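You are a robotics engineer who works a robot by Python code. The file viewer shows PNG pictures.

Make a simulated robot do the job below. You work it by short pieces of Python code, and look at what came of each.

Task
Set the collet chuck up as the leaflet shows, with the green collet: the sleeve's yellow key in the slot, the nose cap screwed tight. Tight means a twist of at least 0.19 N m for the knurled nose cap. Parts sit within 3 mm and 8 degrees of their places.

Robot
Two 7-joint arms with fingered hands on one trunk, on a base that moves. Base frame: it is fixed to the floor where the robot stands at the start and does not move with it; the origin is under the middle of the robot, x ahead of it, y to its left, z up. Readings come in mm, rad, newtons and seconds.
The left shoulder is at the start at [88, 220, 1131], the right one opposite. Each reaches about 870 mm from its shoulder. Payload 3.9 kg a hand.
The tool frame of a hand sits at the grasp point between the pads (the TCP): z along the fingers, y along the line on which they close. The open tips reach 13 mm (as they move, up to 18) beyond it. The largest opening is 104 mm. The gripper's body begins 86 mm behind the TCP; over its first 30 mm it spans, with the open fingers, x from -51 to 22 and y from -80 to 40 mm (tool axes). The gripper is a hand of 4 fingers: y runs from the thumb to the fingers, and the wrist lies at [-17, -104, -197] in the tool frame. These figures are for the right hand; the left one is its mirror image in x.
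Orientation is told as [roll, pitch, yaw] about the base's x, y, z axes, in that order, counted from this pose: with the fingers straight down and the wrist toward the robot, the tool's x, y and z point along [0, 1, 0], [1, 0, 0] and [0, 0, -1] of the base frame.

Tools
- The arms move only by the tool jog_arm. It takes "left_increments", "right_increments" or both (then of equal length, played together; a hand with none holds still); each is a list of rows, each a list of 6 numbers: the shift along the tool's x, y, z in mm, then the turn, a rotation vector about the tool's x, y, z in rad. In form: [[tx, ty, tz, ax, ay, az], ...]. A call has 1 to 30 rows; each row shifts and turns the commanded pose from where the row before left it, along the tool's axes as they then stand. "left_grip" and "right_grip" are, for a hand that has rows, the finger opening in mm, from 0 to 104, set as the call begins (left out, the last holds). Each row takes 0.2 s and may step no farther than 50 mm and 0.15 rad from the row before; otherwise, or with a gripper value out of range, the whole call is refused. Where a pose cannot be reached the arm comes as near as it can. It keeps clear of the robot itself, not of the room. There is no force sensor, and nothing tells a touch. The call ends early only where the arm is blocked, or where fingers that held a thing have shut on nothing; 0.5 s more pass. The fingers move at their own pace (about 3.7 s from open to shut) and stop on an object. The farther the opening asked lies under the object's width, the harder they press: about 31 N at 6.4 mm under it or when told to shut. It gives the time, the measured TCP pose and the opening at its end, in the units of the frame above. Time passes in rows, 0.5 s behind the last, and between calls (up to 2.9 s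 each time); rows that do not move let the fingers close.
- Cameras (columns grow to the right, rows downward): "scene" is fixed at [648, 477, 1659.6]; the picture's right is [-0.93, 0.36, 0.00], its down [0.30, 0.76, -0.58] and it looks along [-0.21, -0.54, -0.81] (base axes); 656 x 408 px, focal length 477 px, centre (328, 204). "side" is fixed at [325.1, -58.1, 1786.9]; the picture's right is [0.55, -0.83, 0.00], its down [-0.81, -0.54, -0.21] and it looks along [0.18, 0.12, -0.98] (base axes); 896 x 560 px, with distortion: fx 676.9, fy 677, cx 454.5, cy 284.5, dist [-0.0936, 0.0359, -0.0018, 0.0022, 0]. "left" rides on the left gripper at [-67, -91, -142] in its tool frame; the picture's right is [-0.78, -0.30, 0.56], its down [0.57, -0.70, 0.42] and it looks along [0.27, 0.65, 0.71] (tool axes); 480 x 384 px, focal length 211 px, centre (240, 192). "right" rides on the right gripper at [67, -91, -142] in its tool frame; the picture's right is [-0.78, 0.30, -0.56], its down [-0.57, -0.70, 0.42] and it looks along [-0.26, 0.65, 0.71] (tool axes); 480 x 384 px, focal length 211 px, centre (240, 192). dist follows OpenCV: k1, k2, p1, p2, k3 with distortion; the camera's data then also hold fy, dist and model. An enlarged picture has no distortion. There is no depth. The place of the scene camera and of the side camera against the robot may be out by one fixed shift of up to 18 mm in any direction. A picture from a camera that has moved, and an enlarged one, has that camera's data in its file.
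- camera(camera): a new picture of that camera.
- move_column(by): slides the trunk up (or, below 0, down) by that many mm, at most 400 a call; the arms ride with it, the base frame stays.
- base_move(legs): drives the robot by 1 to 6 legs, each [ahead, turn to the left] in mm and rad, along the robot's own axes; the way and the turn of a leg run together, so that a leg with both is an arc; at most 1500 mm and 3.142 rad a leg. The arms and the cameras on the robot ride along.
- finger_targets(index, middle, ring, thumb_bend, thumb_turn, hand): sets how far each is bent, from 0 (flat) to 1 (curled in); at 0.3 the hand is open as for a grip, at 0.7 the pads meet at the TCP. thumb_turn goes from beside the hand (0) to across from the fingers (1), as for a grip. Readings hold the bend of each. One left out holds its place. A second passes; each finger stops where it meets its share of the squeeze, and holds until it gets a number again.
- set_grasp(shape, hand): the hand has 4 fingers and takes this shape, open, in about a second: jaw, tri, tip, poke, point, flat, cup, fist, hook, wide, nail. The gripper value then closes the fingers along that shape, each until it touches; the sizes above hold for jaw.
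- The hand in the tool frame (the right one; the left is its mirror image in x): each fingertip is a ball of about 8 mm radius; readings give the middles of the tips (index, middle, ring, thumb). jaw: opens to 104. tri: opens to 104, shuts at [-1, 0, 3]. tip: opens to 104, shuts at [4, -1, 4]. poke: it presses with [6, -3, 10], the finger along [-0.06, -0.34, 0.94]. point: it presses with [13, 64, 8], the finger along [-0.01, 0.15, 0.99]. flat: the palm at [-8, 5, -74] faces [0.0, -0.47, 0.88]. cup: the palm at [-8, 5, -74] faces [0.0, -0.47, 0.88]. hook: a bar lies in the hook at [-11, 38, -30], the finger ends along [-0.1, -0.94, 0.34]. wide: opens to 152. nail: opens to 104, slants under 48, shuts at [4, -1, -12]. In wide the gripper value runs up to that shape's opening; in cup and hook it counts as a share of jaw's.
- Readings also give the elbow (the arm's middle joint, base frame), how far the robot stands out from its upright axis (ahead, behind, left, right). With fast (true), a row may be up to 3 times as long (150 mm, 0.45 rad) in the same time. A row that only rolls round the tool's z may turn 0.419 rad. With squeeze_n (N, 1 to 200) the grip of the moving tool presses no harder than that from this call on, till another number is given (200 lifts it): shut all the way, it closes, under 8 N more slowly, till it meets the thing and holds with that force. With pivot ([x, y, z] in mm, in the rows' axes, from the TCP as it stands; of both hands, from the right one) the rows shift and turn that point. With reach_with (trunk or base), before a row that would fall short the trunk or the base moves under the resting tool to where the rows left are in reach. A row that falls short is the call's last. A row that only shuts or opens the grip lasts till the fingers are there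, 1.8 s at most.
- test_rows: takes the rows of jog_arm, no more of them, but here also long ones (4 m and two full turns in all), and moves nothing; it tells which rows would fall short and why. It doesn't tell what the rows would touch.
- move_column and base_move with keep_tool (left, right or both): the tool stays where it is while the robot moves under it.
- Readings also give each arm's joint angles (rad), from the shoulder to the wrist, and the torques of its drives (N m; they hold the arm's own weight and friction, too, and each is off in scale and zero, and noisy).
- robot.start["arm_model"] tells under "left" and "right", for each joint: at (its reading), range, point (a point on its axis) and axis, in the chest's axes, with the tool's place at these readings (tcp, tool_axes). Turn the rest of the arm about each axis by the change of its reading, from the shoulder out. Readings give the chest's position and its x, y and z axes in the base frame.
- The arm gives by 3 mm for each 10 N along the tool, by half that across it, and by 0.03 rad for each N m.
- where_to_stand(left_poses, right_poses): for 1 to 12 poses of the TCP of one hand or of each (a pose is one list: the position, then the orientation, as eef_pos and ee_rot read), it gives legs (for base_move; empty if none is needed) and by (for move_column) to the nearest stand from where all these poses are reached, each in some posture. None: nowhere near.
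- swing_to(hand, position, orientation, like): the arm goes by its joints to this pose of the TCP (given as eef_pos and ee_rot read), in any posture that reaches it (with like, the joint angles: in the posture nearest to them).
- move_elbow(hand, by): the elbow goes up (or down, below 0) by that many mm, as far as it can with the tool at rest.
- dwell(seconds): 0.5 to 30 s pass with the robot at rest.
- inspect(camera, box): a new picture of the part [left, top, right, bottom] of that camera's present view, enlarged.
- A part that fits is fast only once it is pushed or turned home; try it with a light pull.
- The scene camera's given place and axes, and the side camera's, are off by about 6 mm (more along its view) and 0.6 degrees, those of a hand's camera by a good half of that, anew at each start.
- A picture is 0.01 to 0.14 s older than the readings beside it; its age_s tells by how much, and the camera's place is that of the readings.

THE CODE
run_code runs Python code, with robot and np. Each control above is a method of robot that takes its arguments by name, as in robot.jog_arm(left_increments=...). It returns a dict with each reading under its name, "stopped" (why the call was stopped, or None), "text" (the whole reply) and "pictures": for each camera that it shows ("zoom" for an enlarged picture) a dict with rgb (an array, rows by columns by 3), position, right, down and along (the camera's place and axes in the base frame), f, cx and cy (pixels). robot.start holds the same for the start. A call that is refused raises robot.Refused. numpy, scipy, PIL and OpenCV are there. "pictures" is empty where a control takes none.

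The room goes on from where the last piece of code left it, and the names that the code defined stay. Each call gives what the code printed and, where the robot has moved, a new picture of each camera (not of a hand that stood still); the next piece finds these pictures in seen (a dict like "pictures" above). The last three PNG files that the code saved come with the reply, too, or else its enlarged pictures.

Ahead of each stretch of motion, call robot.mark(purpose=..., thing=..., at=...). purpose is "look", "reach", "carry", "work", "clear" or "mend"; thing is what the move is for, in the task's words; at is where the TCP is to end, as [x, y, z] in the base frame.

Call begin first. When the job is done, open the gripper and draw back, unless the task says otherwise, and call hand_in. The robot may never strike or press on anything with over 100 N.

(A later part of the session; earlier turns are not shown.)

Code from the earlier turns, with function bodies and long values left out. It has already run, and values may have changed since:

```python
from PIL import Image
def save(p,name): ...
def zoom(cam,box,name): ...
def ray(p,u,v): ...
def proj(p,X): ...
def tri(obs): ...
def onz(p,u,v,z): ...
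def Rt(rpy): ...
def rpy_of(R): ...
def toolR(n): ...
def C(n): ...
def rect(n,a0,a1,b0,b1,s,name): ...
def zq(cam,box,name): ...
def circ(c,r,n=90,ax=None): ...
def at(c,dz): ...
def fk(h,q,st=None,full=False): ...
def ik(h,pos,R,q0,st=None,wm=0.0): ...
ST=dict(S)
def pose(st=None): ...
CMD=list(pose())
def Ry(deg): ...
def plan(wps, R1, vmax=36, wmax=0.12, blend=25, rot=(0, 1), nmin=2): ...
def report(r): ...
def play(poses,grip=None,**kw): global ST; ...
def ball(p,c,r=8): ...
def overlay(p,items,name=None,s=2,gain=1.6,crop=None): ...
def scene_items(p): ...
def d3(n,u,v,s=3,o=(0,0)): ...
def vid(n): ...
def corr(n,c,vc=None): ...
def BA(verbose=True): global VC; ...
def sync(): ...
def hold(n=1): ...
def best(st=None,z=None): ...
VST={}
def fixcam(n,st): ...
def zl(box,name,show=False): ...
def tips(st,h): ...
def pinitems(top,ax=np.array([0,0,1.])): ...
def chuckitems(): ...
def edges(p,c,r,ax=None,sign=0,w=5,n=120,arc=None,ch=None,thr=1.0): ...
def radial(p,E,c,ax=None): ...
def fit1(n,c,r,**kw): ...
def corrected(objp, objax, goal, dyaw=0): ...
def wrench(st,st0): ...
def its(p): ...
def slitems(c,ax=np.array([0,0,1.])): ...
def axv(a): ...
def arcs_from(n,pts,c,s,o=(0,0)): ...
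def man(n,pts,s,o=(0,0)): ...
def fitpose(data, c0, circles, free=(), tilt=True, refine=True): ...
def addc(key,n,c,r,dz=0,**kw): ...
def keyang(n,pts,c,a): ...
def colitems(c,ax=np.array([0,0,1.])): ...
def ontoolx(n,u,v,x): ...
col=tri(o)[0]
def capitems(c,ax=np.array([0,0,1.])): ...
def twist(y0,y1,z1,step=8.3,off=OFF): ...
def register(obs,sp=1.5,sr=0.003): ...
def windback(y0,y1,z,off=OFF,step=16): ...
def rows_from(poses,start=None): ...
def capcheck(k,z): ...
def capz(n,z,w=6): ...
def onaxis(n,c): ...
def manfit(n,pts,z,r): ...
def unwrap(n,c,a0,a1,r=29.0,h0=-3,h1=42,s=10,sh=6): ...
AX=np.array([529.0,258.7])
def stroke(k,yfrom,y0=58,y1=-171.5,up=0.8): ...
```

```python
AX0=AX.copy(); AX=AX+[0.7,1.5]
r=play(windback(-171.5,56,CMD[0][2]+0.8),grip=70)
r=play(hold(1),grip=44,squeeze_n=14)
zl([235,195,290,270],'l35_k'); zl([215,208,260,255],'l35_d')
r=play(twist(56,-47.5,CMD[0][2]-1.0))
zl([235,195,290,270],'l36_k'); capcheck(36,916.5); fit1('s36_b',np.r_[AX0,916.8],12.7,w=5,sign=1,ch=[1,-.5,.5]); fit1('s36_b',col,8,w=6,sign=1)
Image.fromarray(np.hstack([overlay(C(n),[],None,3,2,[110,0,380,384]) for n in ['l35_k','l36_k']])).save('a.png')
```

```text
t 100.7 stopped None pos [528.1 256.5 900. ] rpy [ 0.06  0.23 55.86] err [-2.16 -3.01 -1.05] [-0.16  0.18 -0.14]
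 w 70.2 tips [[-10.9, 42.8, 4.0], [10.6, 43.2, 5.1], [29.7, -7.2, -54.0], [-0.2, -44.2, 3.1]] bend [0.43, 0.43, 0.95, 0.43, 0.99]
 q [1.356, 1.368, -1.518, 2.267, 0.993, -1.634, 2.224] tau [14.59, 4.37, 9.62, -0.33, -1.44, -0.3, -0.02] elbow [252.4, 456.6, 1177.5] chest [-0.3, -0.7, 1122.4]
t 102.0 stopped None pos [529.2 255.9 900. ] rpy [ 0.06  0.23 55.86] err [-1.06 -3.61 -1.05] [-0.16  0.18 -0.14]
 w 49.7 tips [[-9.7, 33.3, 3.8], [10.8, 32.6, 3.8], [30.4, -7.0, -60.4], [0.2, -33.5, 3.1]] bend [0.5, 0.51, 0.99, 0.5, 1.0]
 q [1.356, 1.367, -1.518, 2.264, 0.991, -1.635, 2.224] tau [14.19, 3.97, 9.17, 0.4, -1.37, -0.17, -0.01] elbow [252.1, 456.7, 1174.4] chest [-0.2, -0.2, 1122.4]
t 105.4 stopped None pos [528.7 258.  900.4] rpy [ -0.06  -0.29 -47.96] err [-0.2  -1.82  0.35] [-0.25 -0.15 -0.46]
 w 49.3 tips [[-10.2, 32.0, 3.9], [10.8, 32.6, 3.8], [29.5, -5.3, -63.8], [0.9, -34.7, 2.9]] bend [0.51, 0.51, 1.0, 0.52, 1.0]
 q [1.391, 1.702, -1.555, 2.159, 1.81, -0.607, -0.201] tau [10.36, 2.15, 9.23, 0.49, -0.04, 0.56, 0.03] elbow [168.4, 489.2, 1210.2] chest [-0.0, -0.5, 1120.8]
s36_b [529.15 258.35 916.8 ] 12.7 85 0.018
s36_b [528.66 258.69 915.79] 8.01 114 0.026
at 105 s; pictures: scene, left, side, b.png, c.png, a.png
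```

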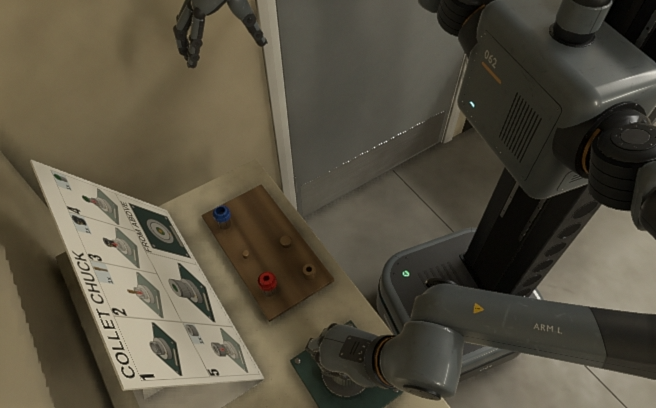

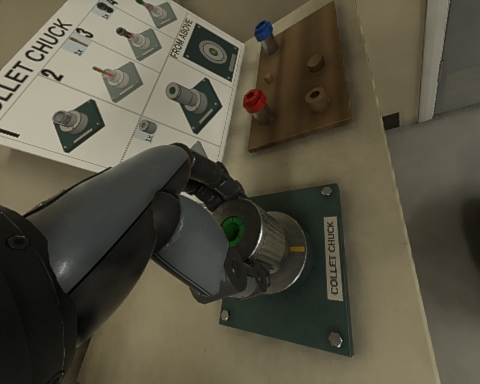

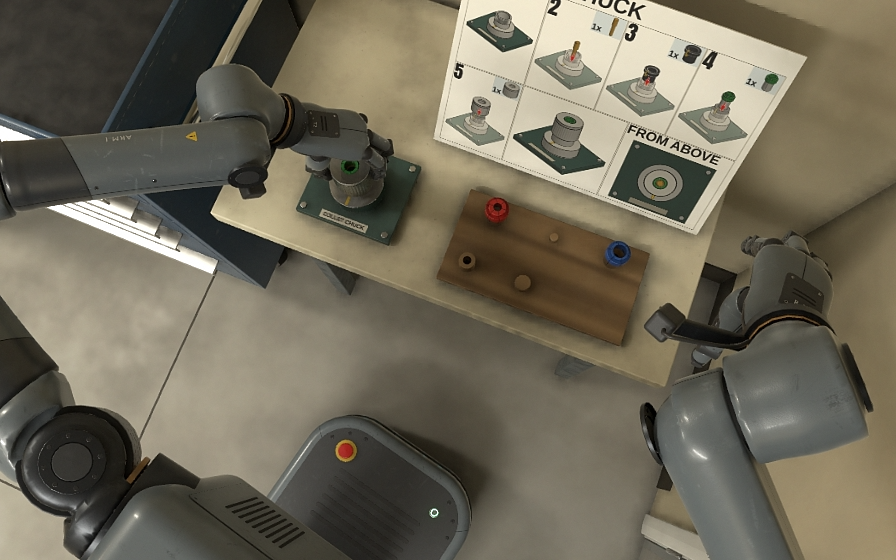

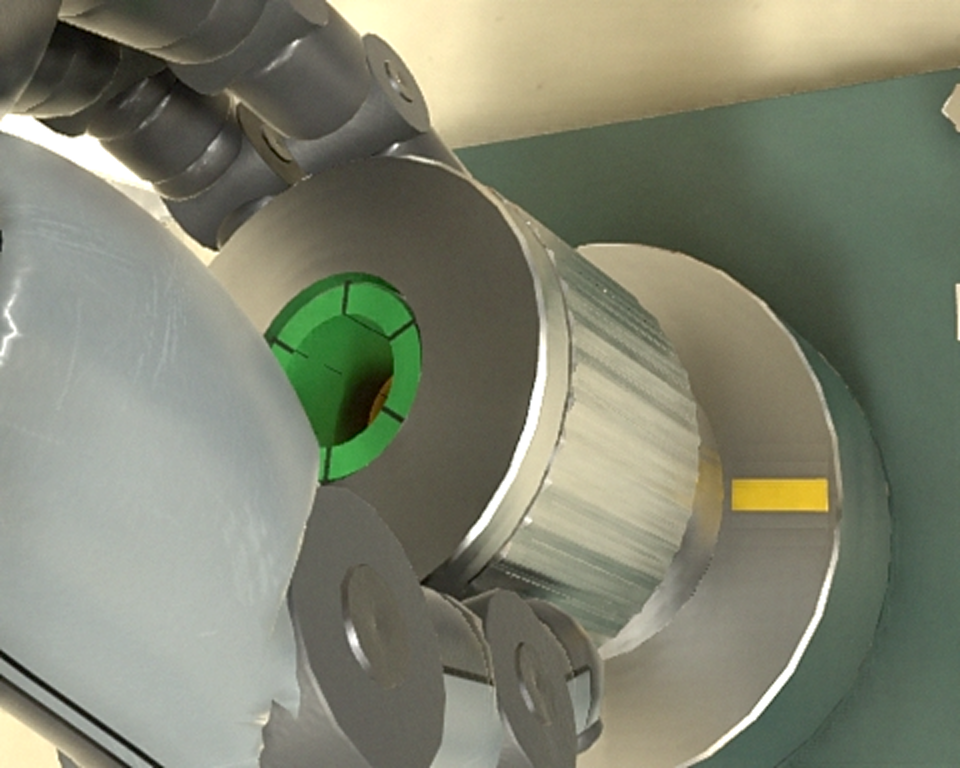

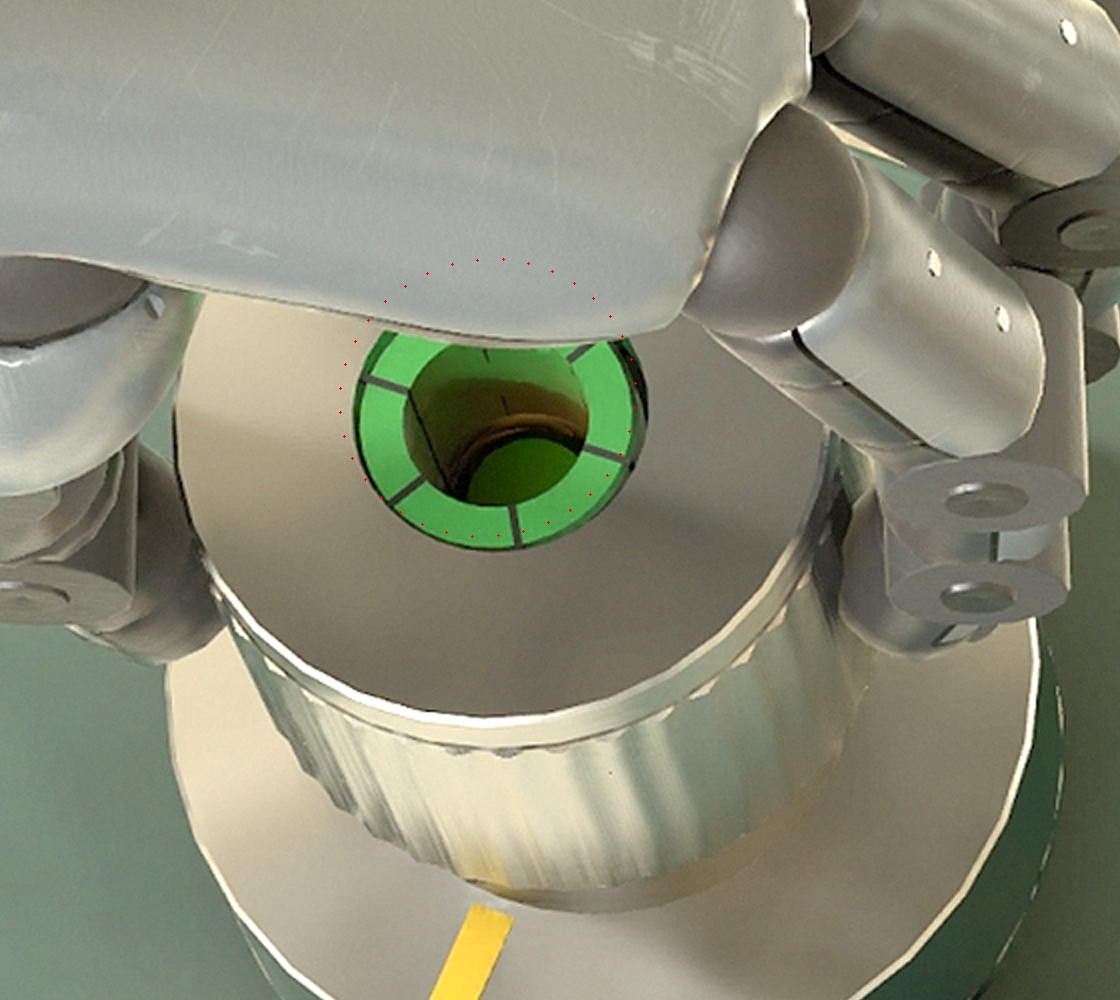

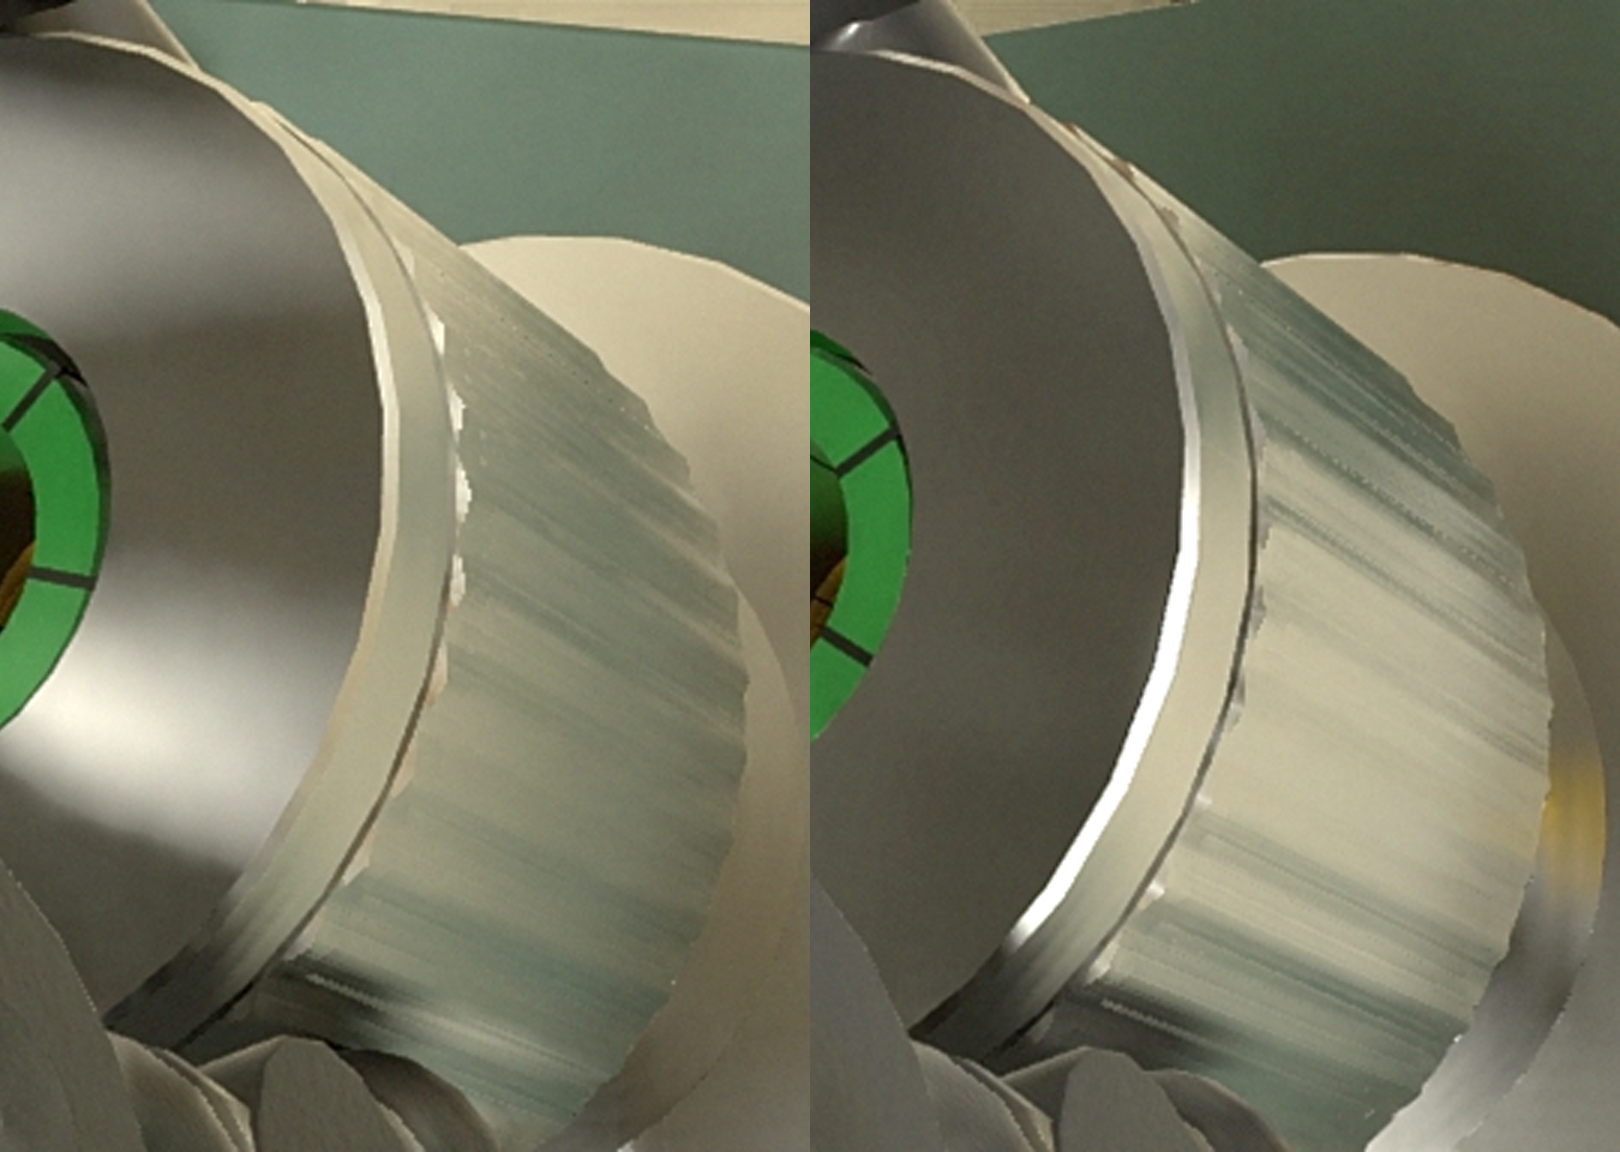

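```python
r=play(twist(-47.5,-169,CMD[0][2]-0.5))
zl([235,195,290,270],'l37_k'); zl([215,208,260,255],'l37_d'); zl([215,150,420,365],'l37_b'); zq('side',[300,135,400,205],'s37_b'); zq('scene',[300,330,390,400],'c37_b')
Image.fromarray(np.hstack([overlay(C(n),[],None,3,2,[110,0,380,384]) for n in ['l36_k','l37_k']])).save('a.png')
Image.fromarray(np.hstack([overlay(C(n),[],None,3,2.5,[80,40,340,350]) for n in ['l34_d','l37_d']])).save('b.png')
overlay(C('l37_b'),chuckitems(),'c.png',3,1.8)
```

```text
t 109.0 stopped None pos [525.6 264.1 900.6] rpy [   0.29   -0.23 -167.99] err [-4.19  3.02  1.05] [-0.33  0.17  1.01]
 w 46.6 tips [[-9.0, 30.3, 4.3], [11.2, 31.7, 4.8], [29.5, -5.3, -63.8], [-5.1, -33.6, 2.7]] bend [0.53, 0.51, 1.0, 0.52, 0.96]
 q [1.395, 1.075, -1.361, 1.442, 2.173, -1.88, -2.239] tau [19.36, -1.7, 12.17, 2.61, 2.24, 1.44, -0.96] elbow [315.9, 403.8, 1160.6] chest [1.2, 1.9, 1122.7]
at 109 s; pictures: scene, left, side, a.png, b.png, c.png
```

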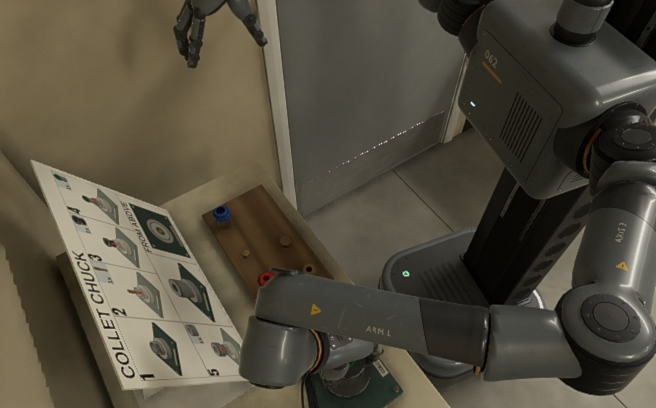

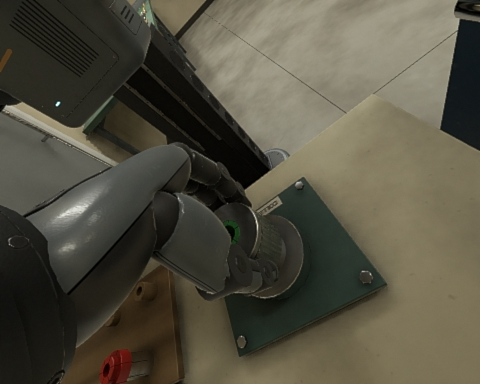

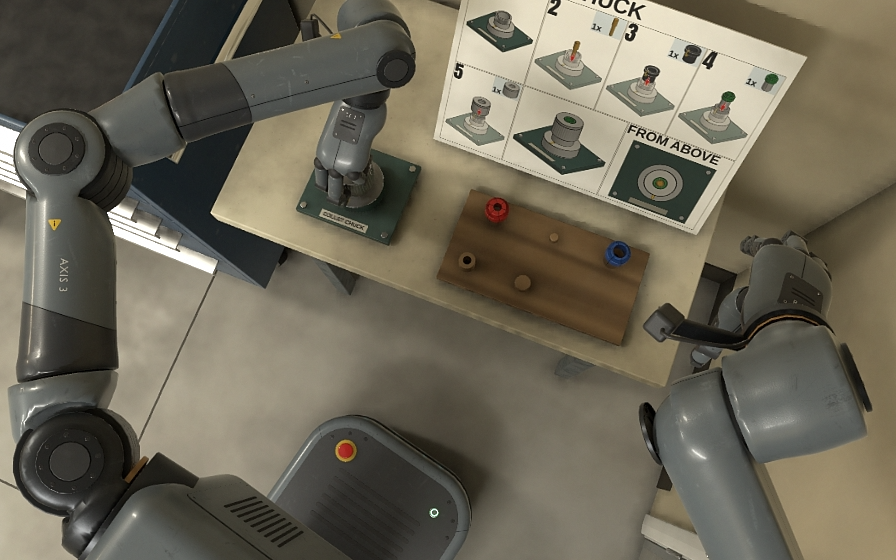

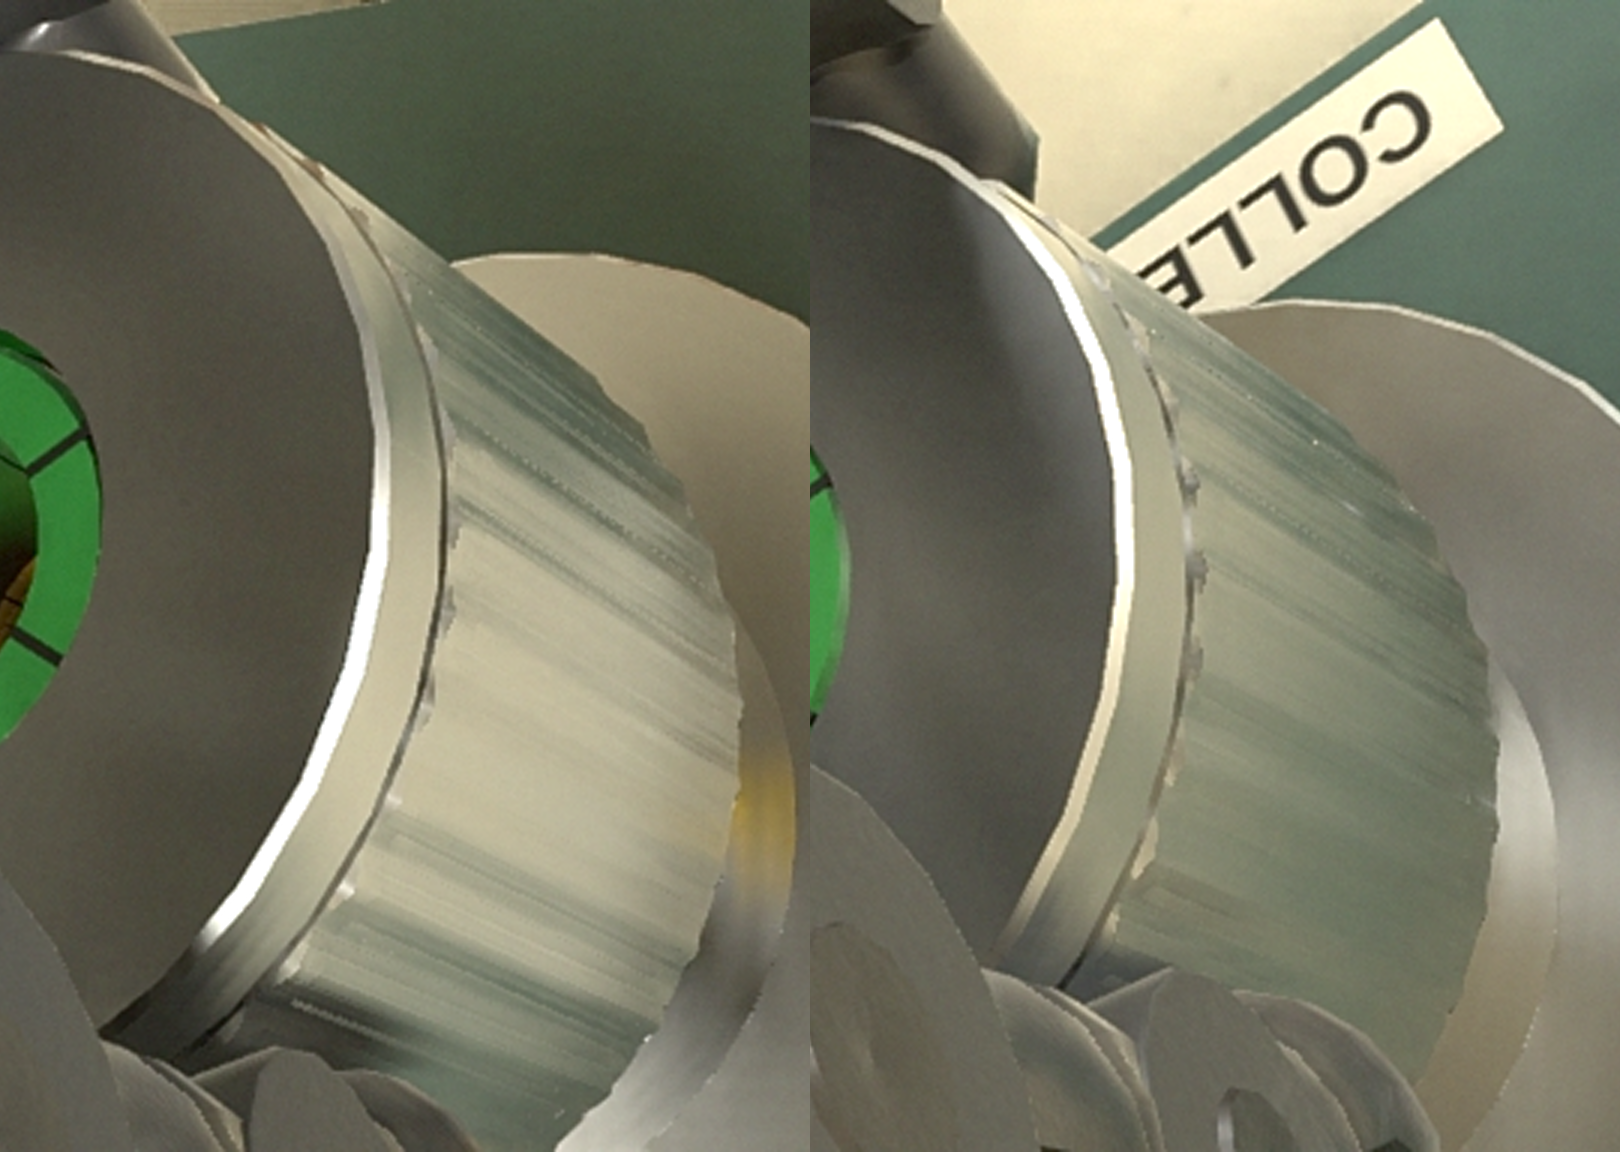

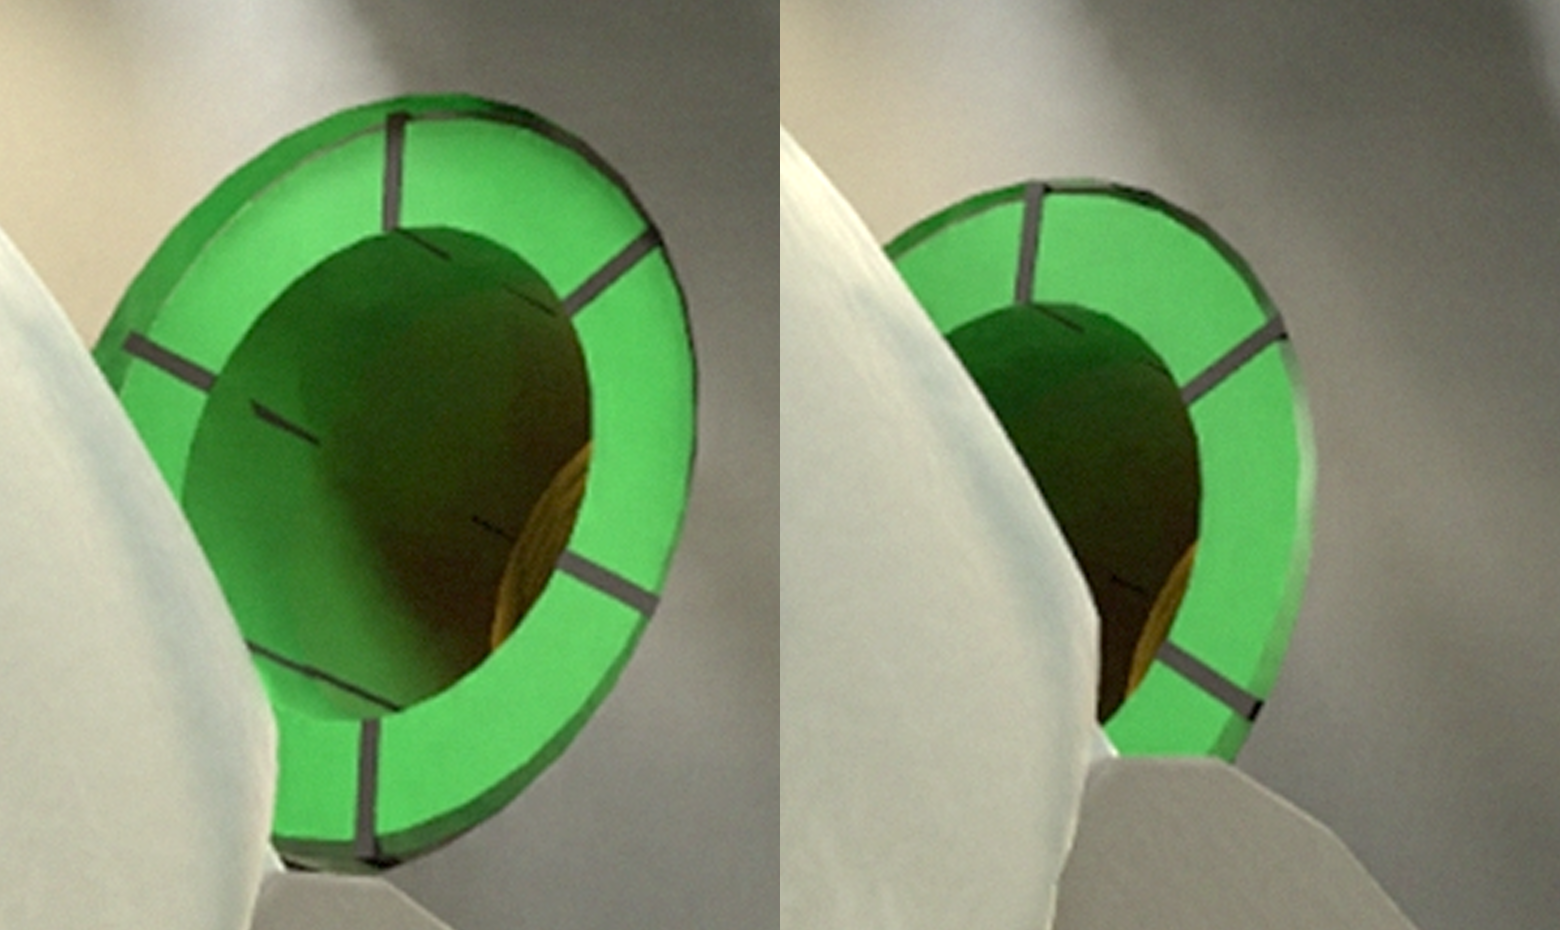

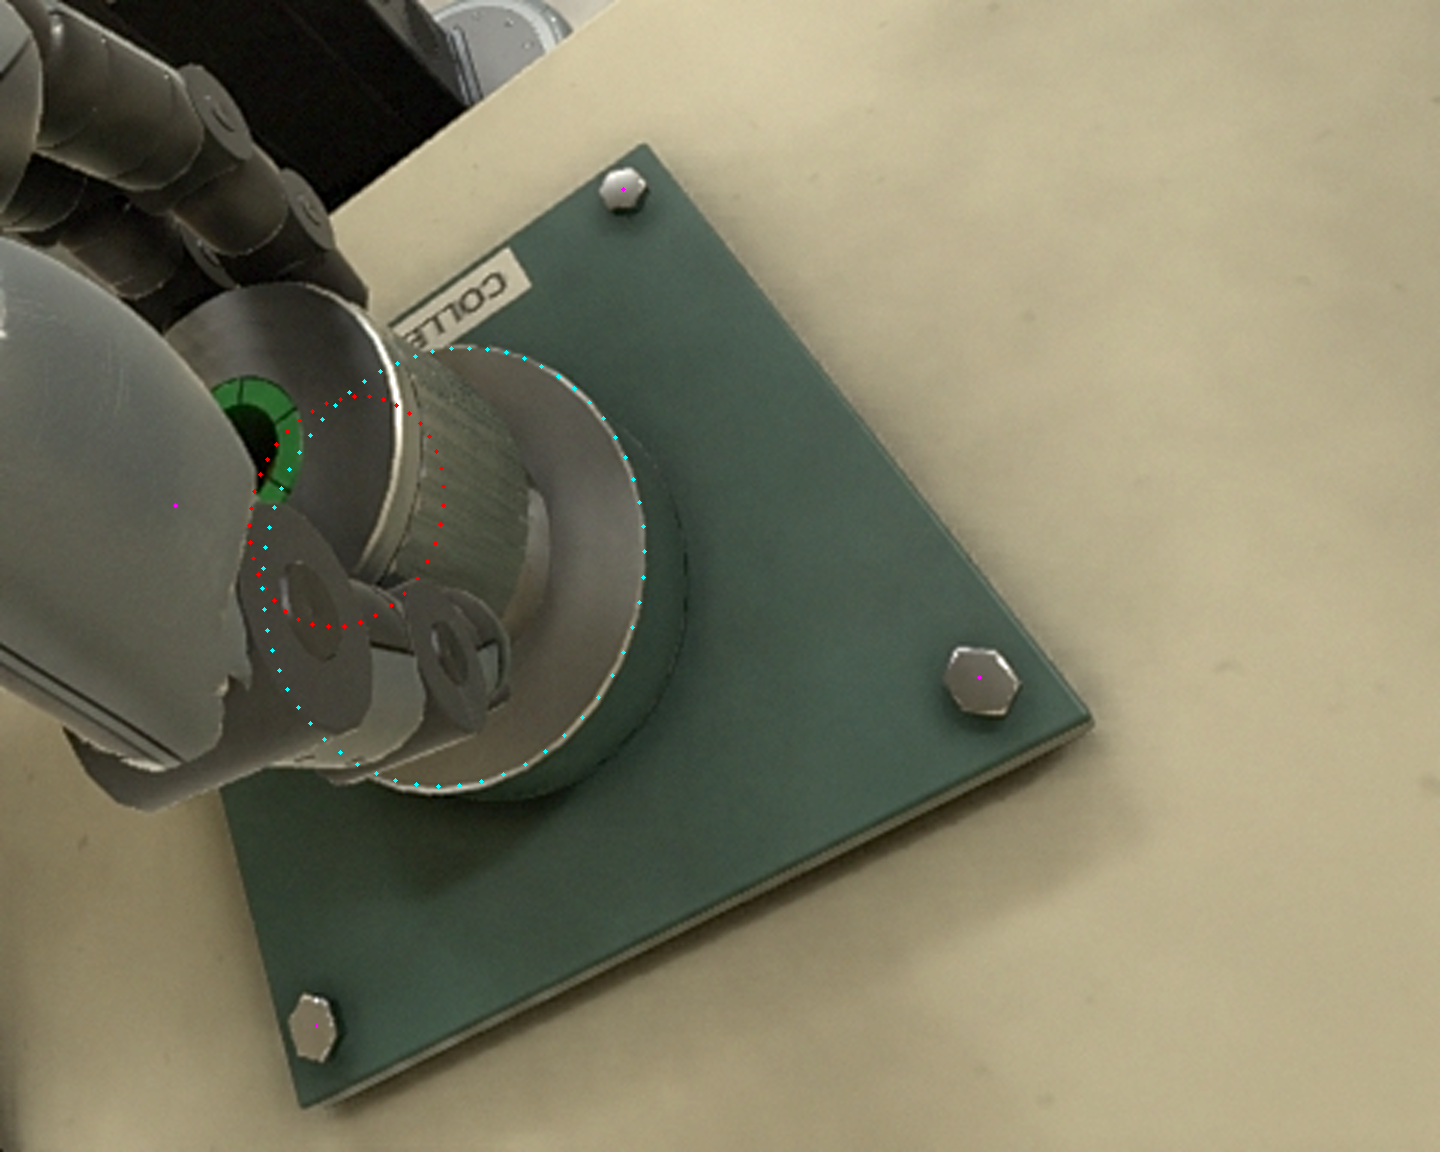

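```python
for ref in ['l32','l34','l29']:
    w=wrench(ST,VST[ref][0]); d=(pose()[0]-np.r_[AX0,900])/1000
    print(ref,w,'twist about cap axis',round(w[5]+np.cross(d,w[:3])[2],2))
print('from yaw give',np.radians(1.01+0.1)/0.03)
```

```text
l32 [  5.36 -10.56  -0.8   -0.05   0.69  -0.5 ] twist about cap axis -0.49
l34 [  1.62 -10.8    1.7   -0.13  -0.04  -0.43] twist about cap axis -0.4
l29 [  6.33 -11.3    0.07  -0.02   0.73  -0.52] twist about cap axis -0.52
from yaw give 0.645771823237902
at 109 s; pictures: none, as the robot has not moved
```

```python
robot.mark(purpose='clear',thing='nose cap',at=[505,275,1040])
pp=hold(1)+plan([at(CMD[0],70),np.array([505,275,1040.])],Ry(-135),vmax=30,wmax=0.14,blend=25,rot=(0.3,1))
r=play(pp,grip=76)
zoom('side',[285,130,435,245],'s40_p'); zq('side',[300,135,400,205],'s40_b'); zl([250,200,345,320],'l40_a',True); zoom('side',[430,180,660,345],'s40_board')
fit1('s40_b',np.r_[AX0,916.2],12.7,w=4,sign=1,ch=[1,-.5,.5]); fit1('s40_b',col,8,w=4,sign=1)
```

```text
t 112.4 stopped None pos [ 503.2  273.5 1038. ] rpy [   0.11    0.17 -135.1 ] err [-1.8 -1.5 -2. ] [ 0.04 -0.2  -0.1 ]
 w 75.8 tips [[-11.9, 44.7, 4.1], [11.2, 46.3, 3.7], [29.8, -6.5, -54.1], [-0.2, -46.4, 2.4]] bend [0.41, 0.41, 0.95, 0.42, 0.99]
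 q [1.571, 1.367, -1.288, 1.552, 2.477, -1.826, -1.688] tau [16.21, 3.52, 10.05, -1.77, -0.15, -0.04, -0.07] elbow [255.3, 442.5, 1220.1] chest [0.2, 0.6, 1121.3]
s40_p (563, 896, 3) 3272.9 909.7 754.1
l40_a (384, 480, 3) 676.1 56.0 -25.6
s40_board (563, 896, 3) 2292.4 138.8 356.3
s40_b [529.22 258.44 916.2 ] 12.7 120 0.022
s40_b [528.68 258.7  915.79] 8.02 120 0.017
at 112 s; pictures: scene, left, side, s40_p.png, l40_a.png, s40_board.png
```

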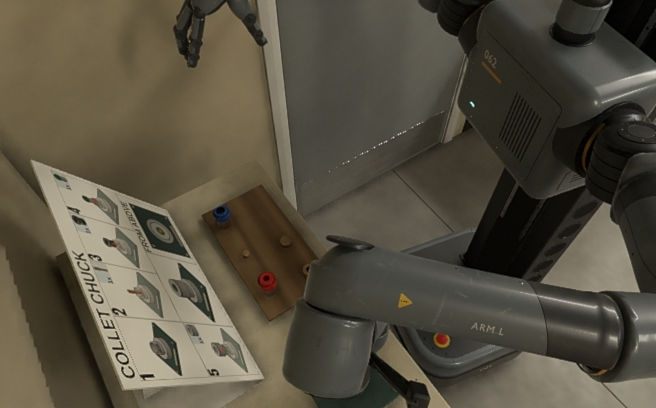

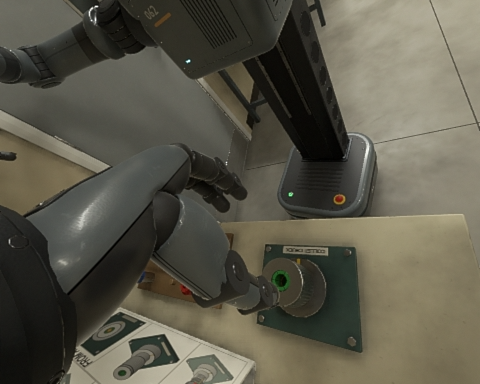

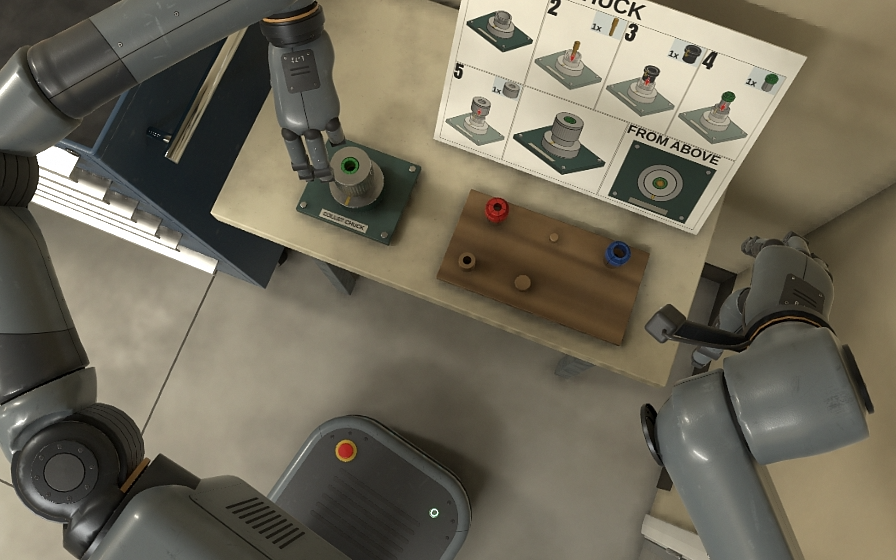

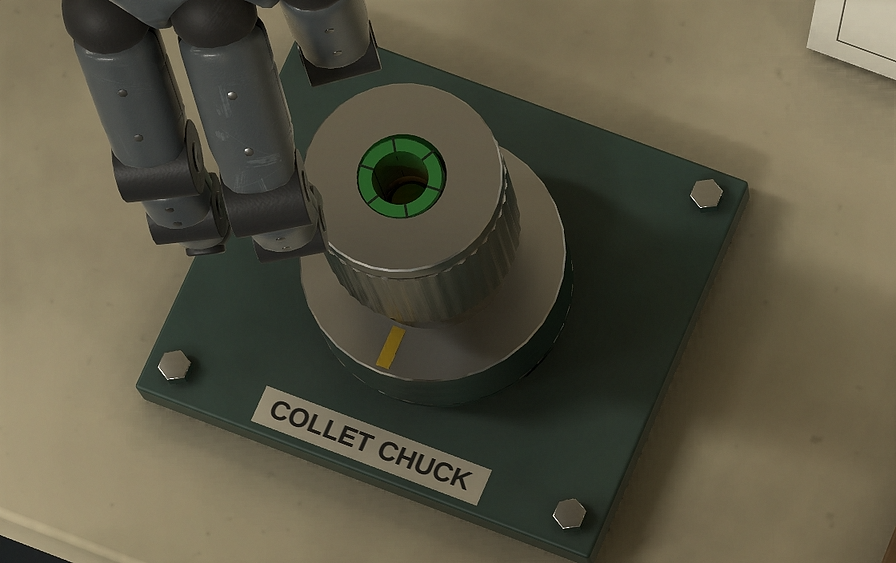

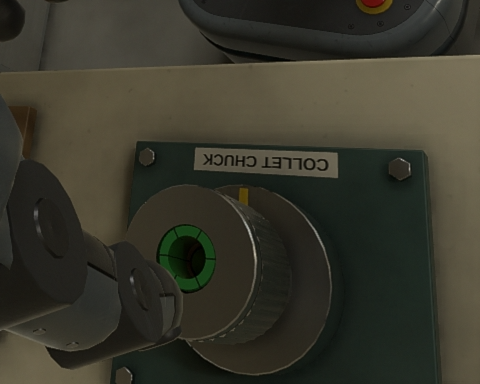

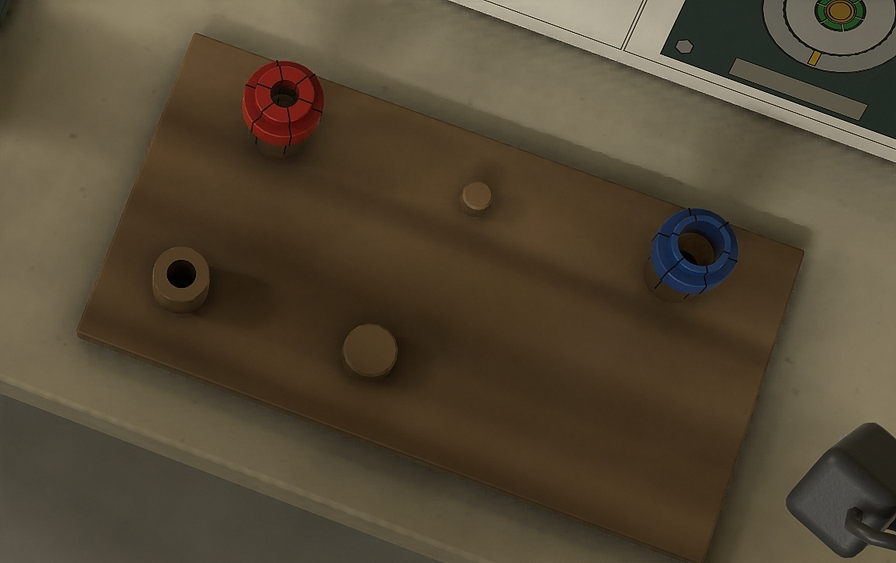

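Request:
hand_in()

```text
Handed in.
```

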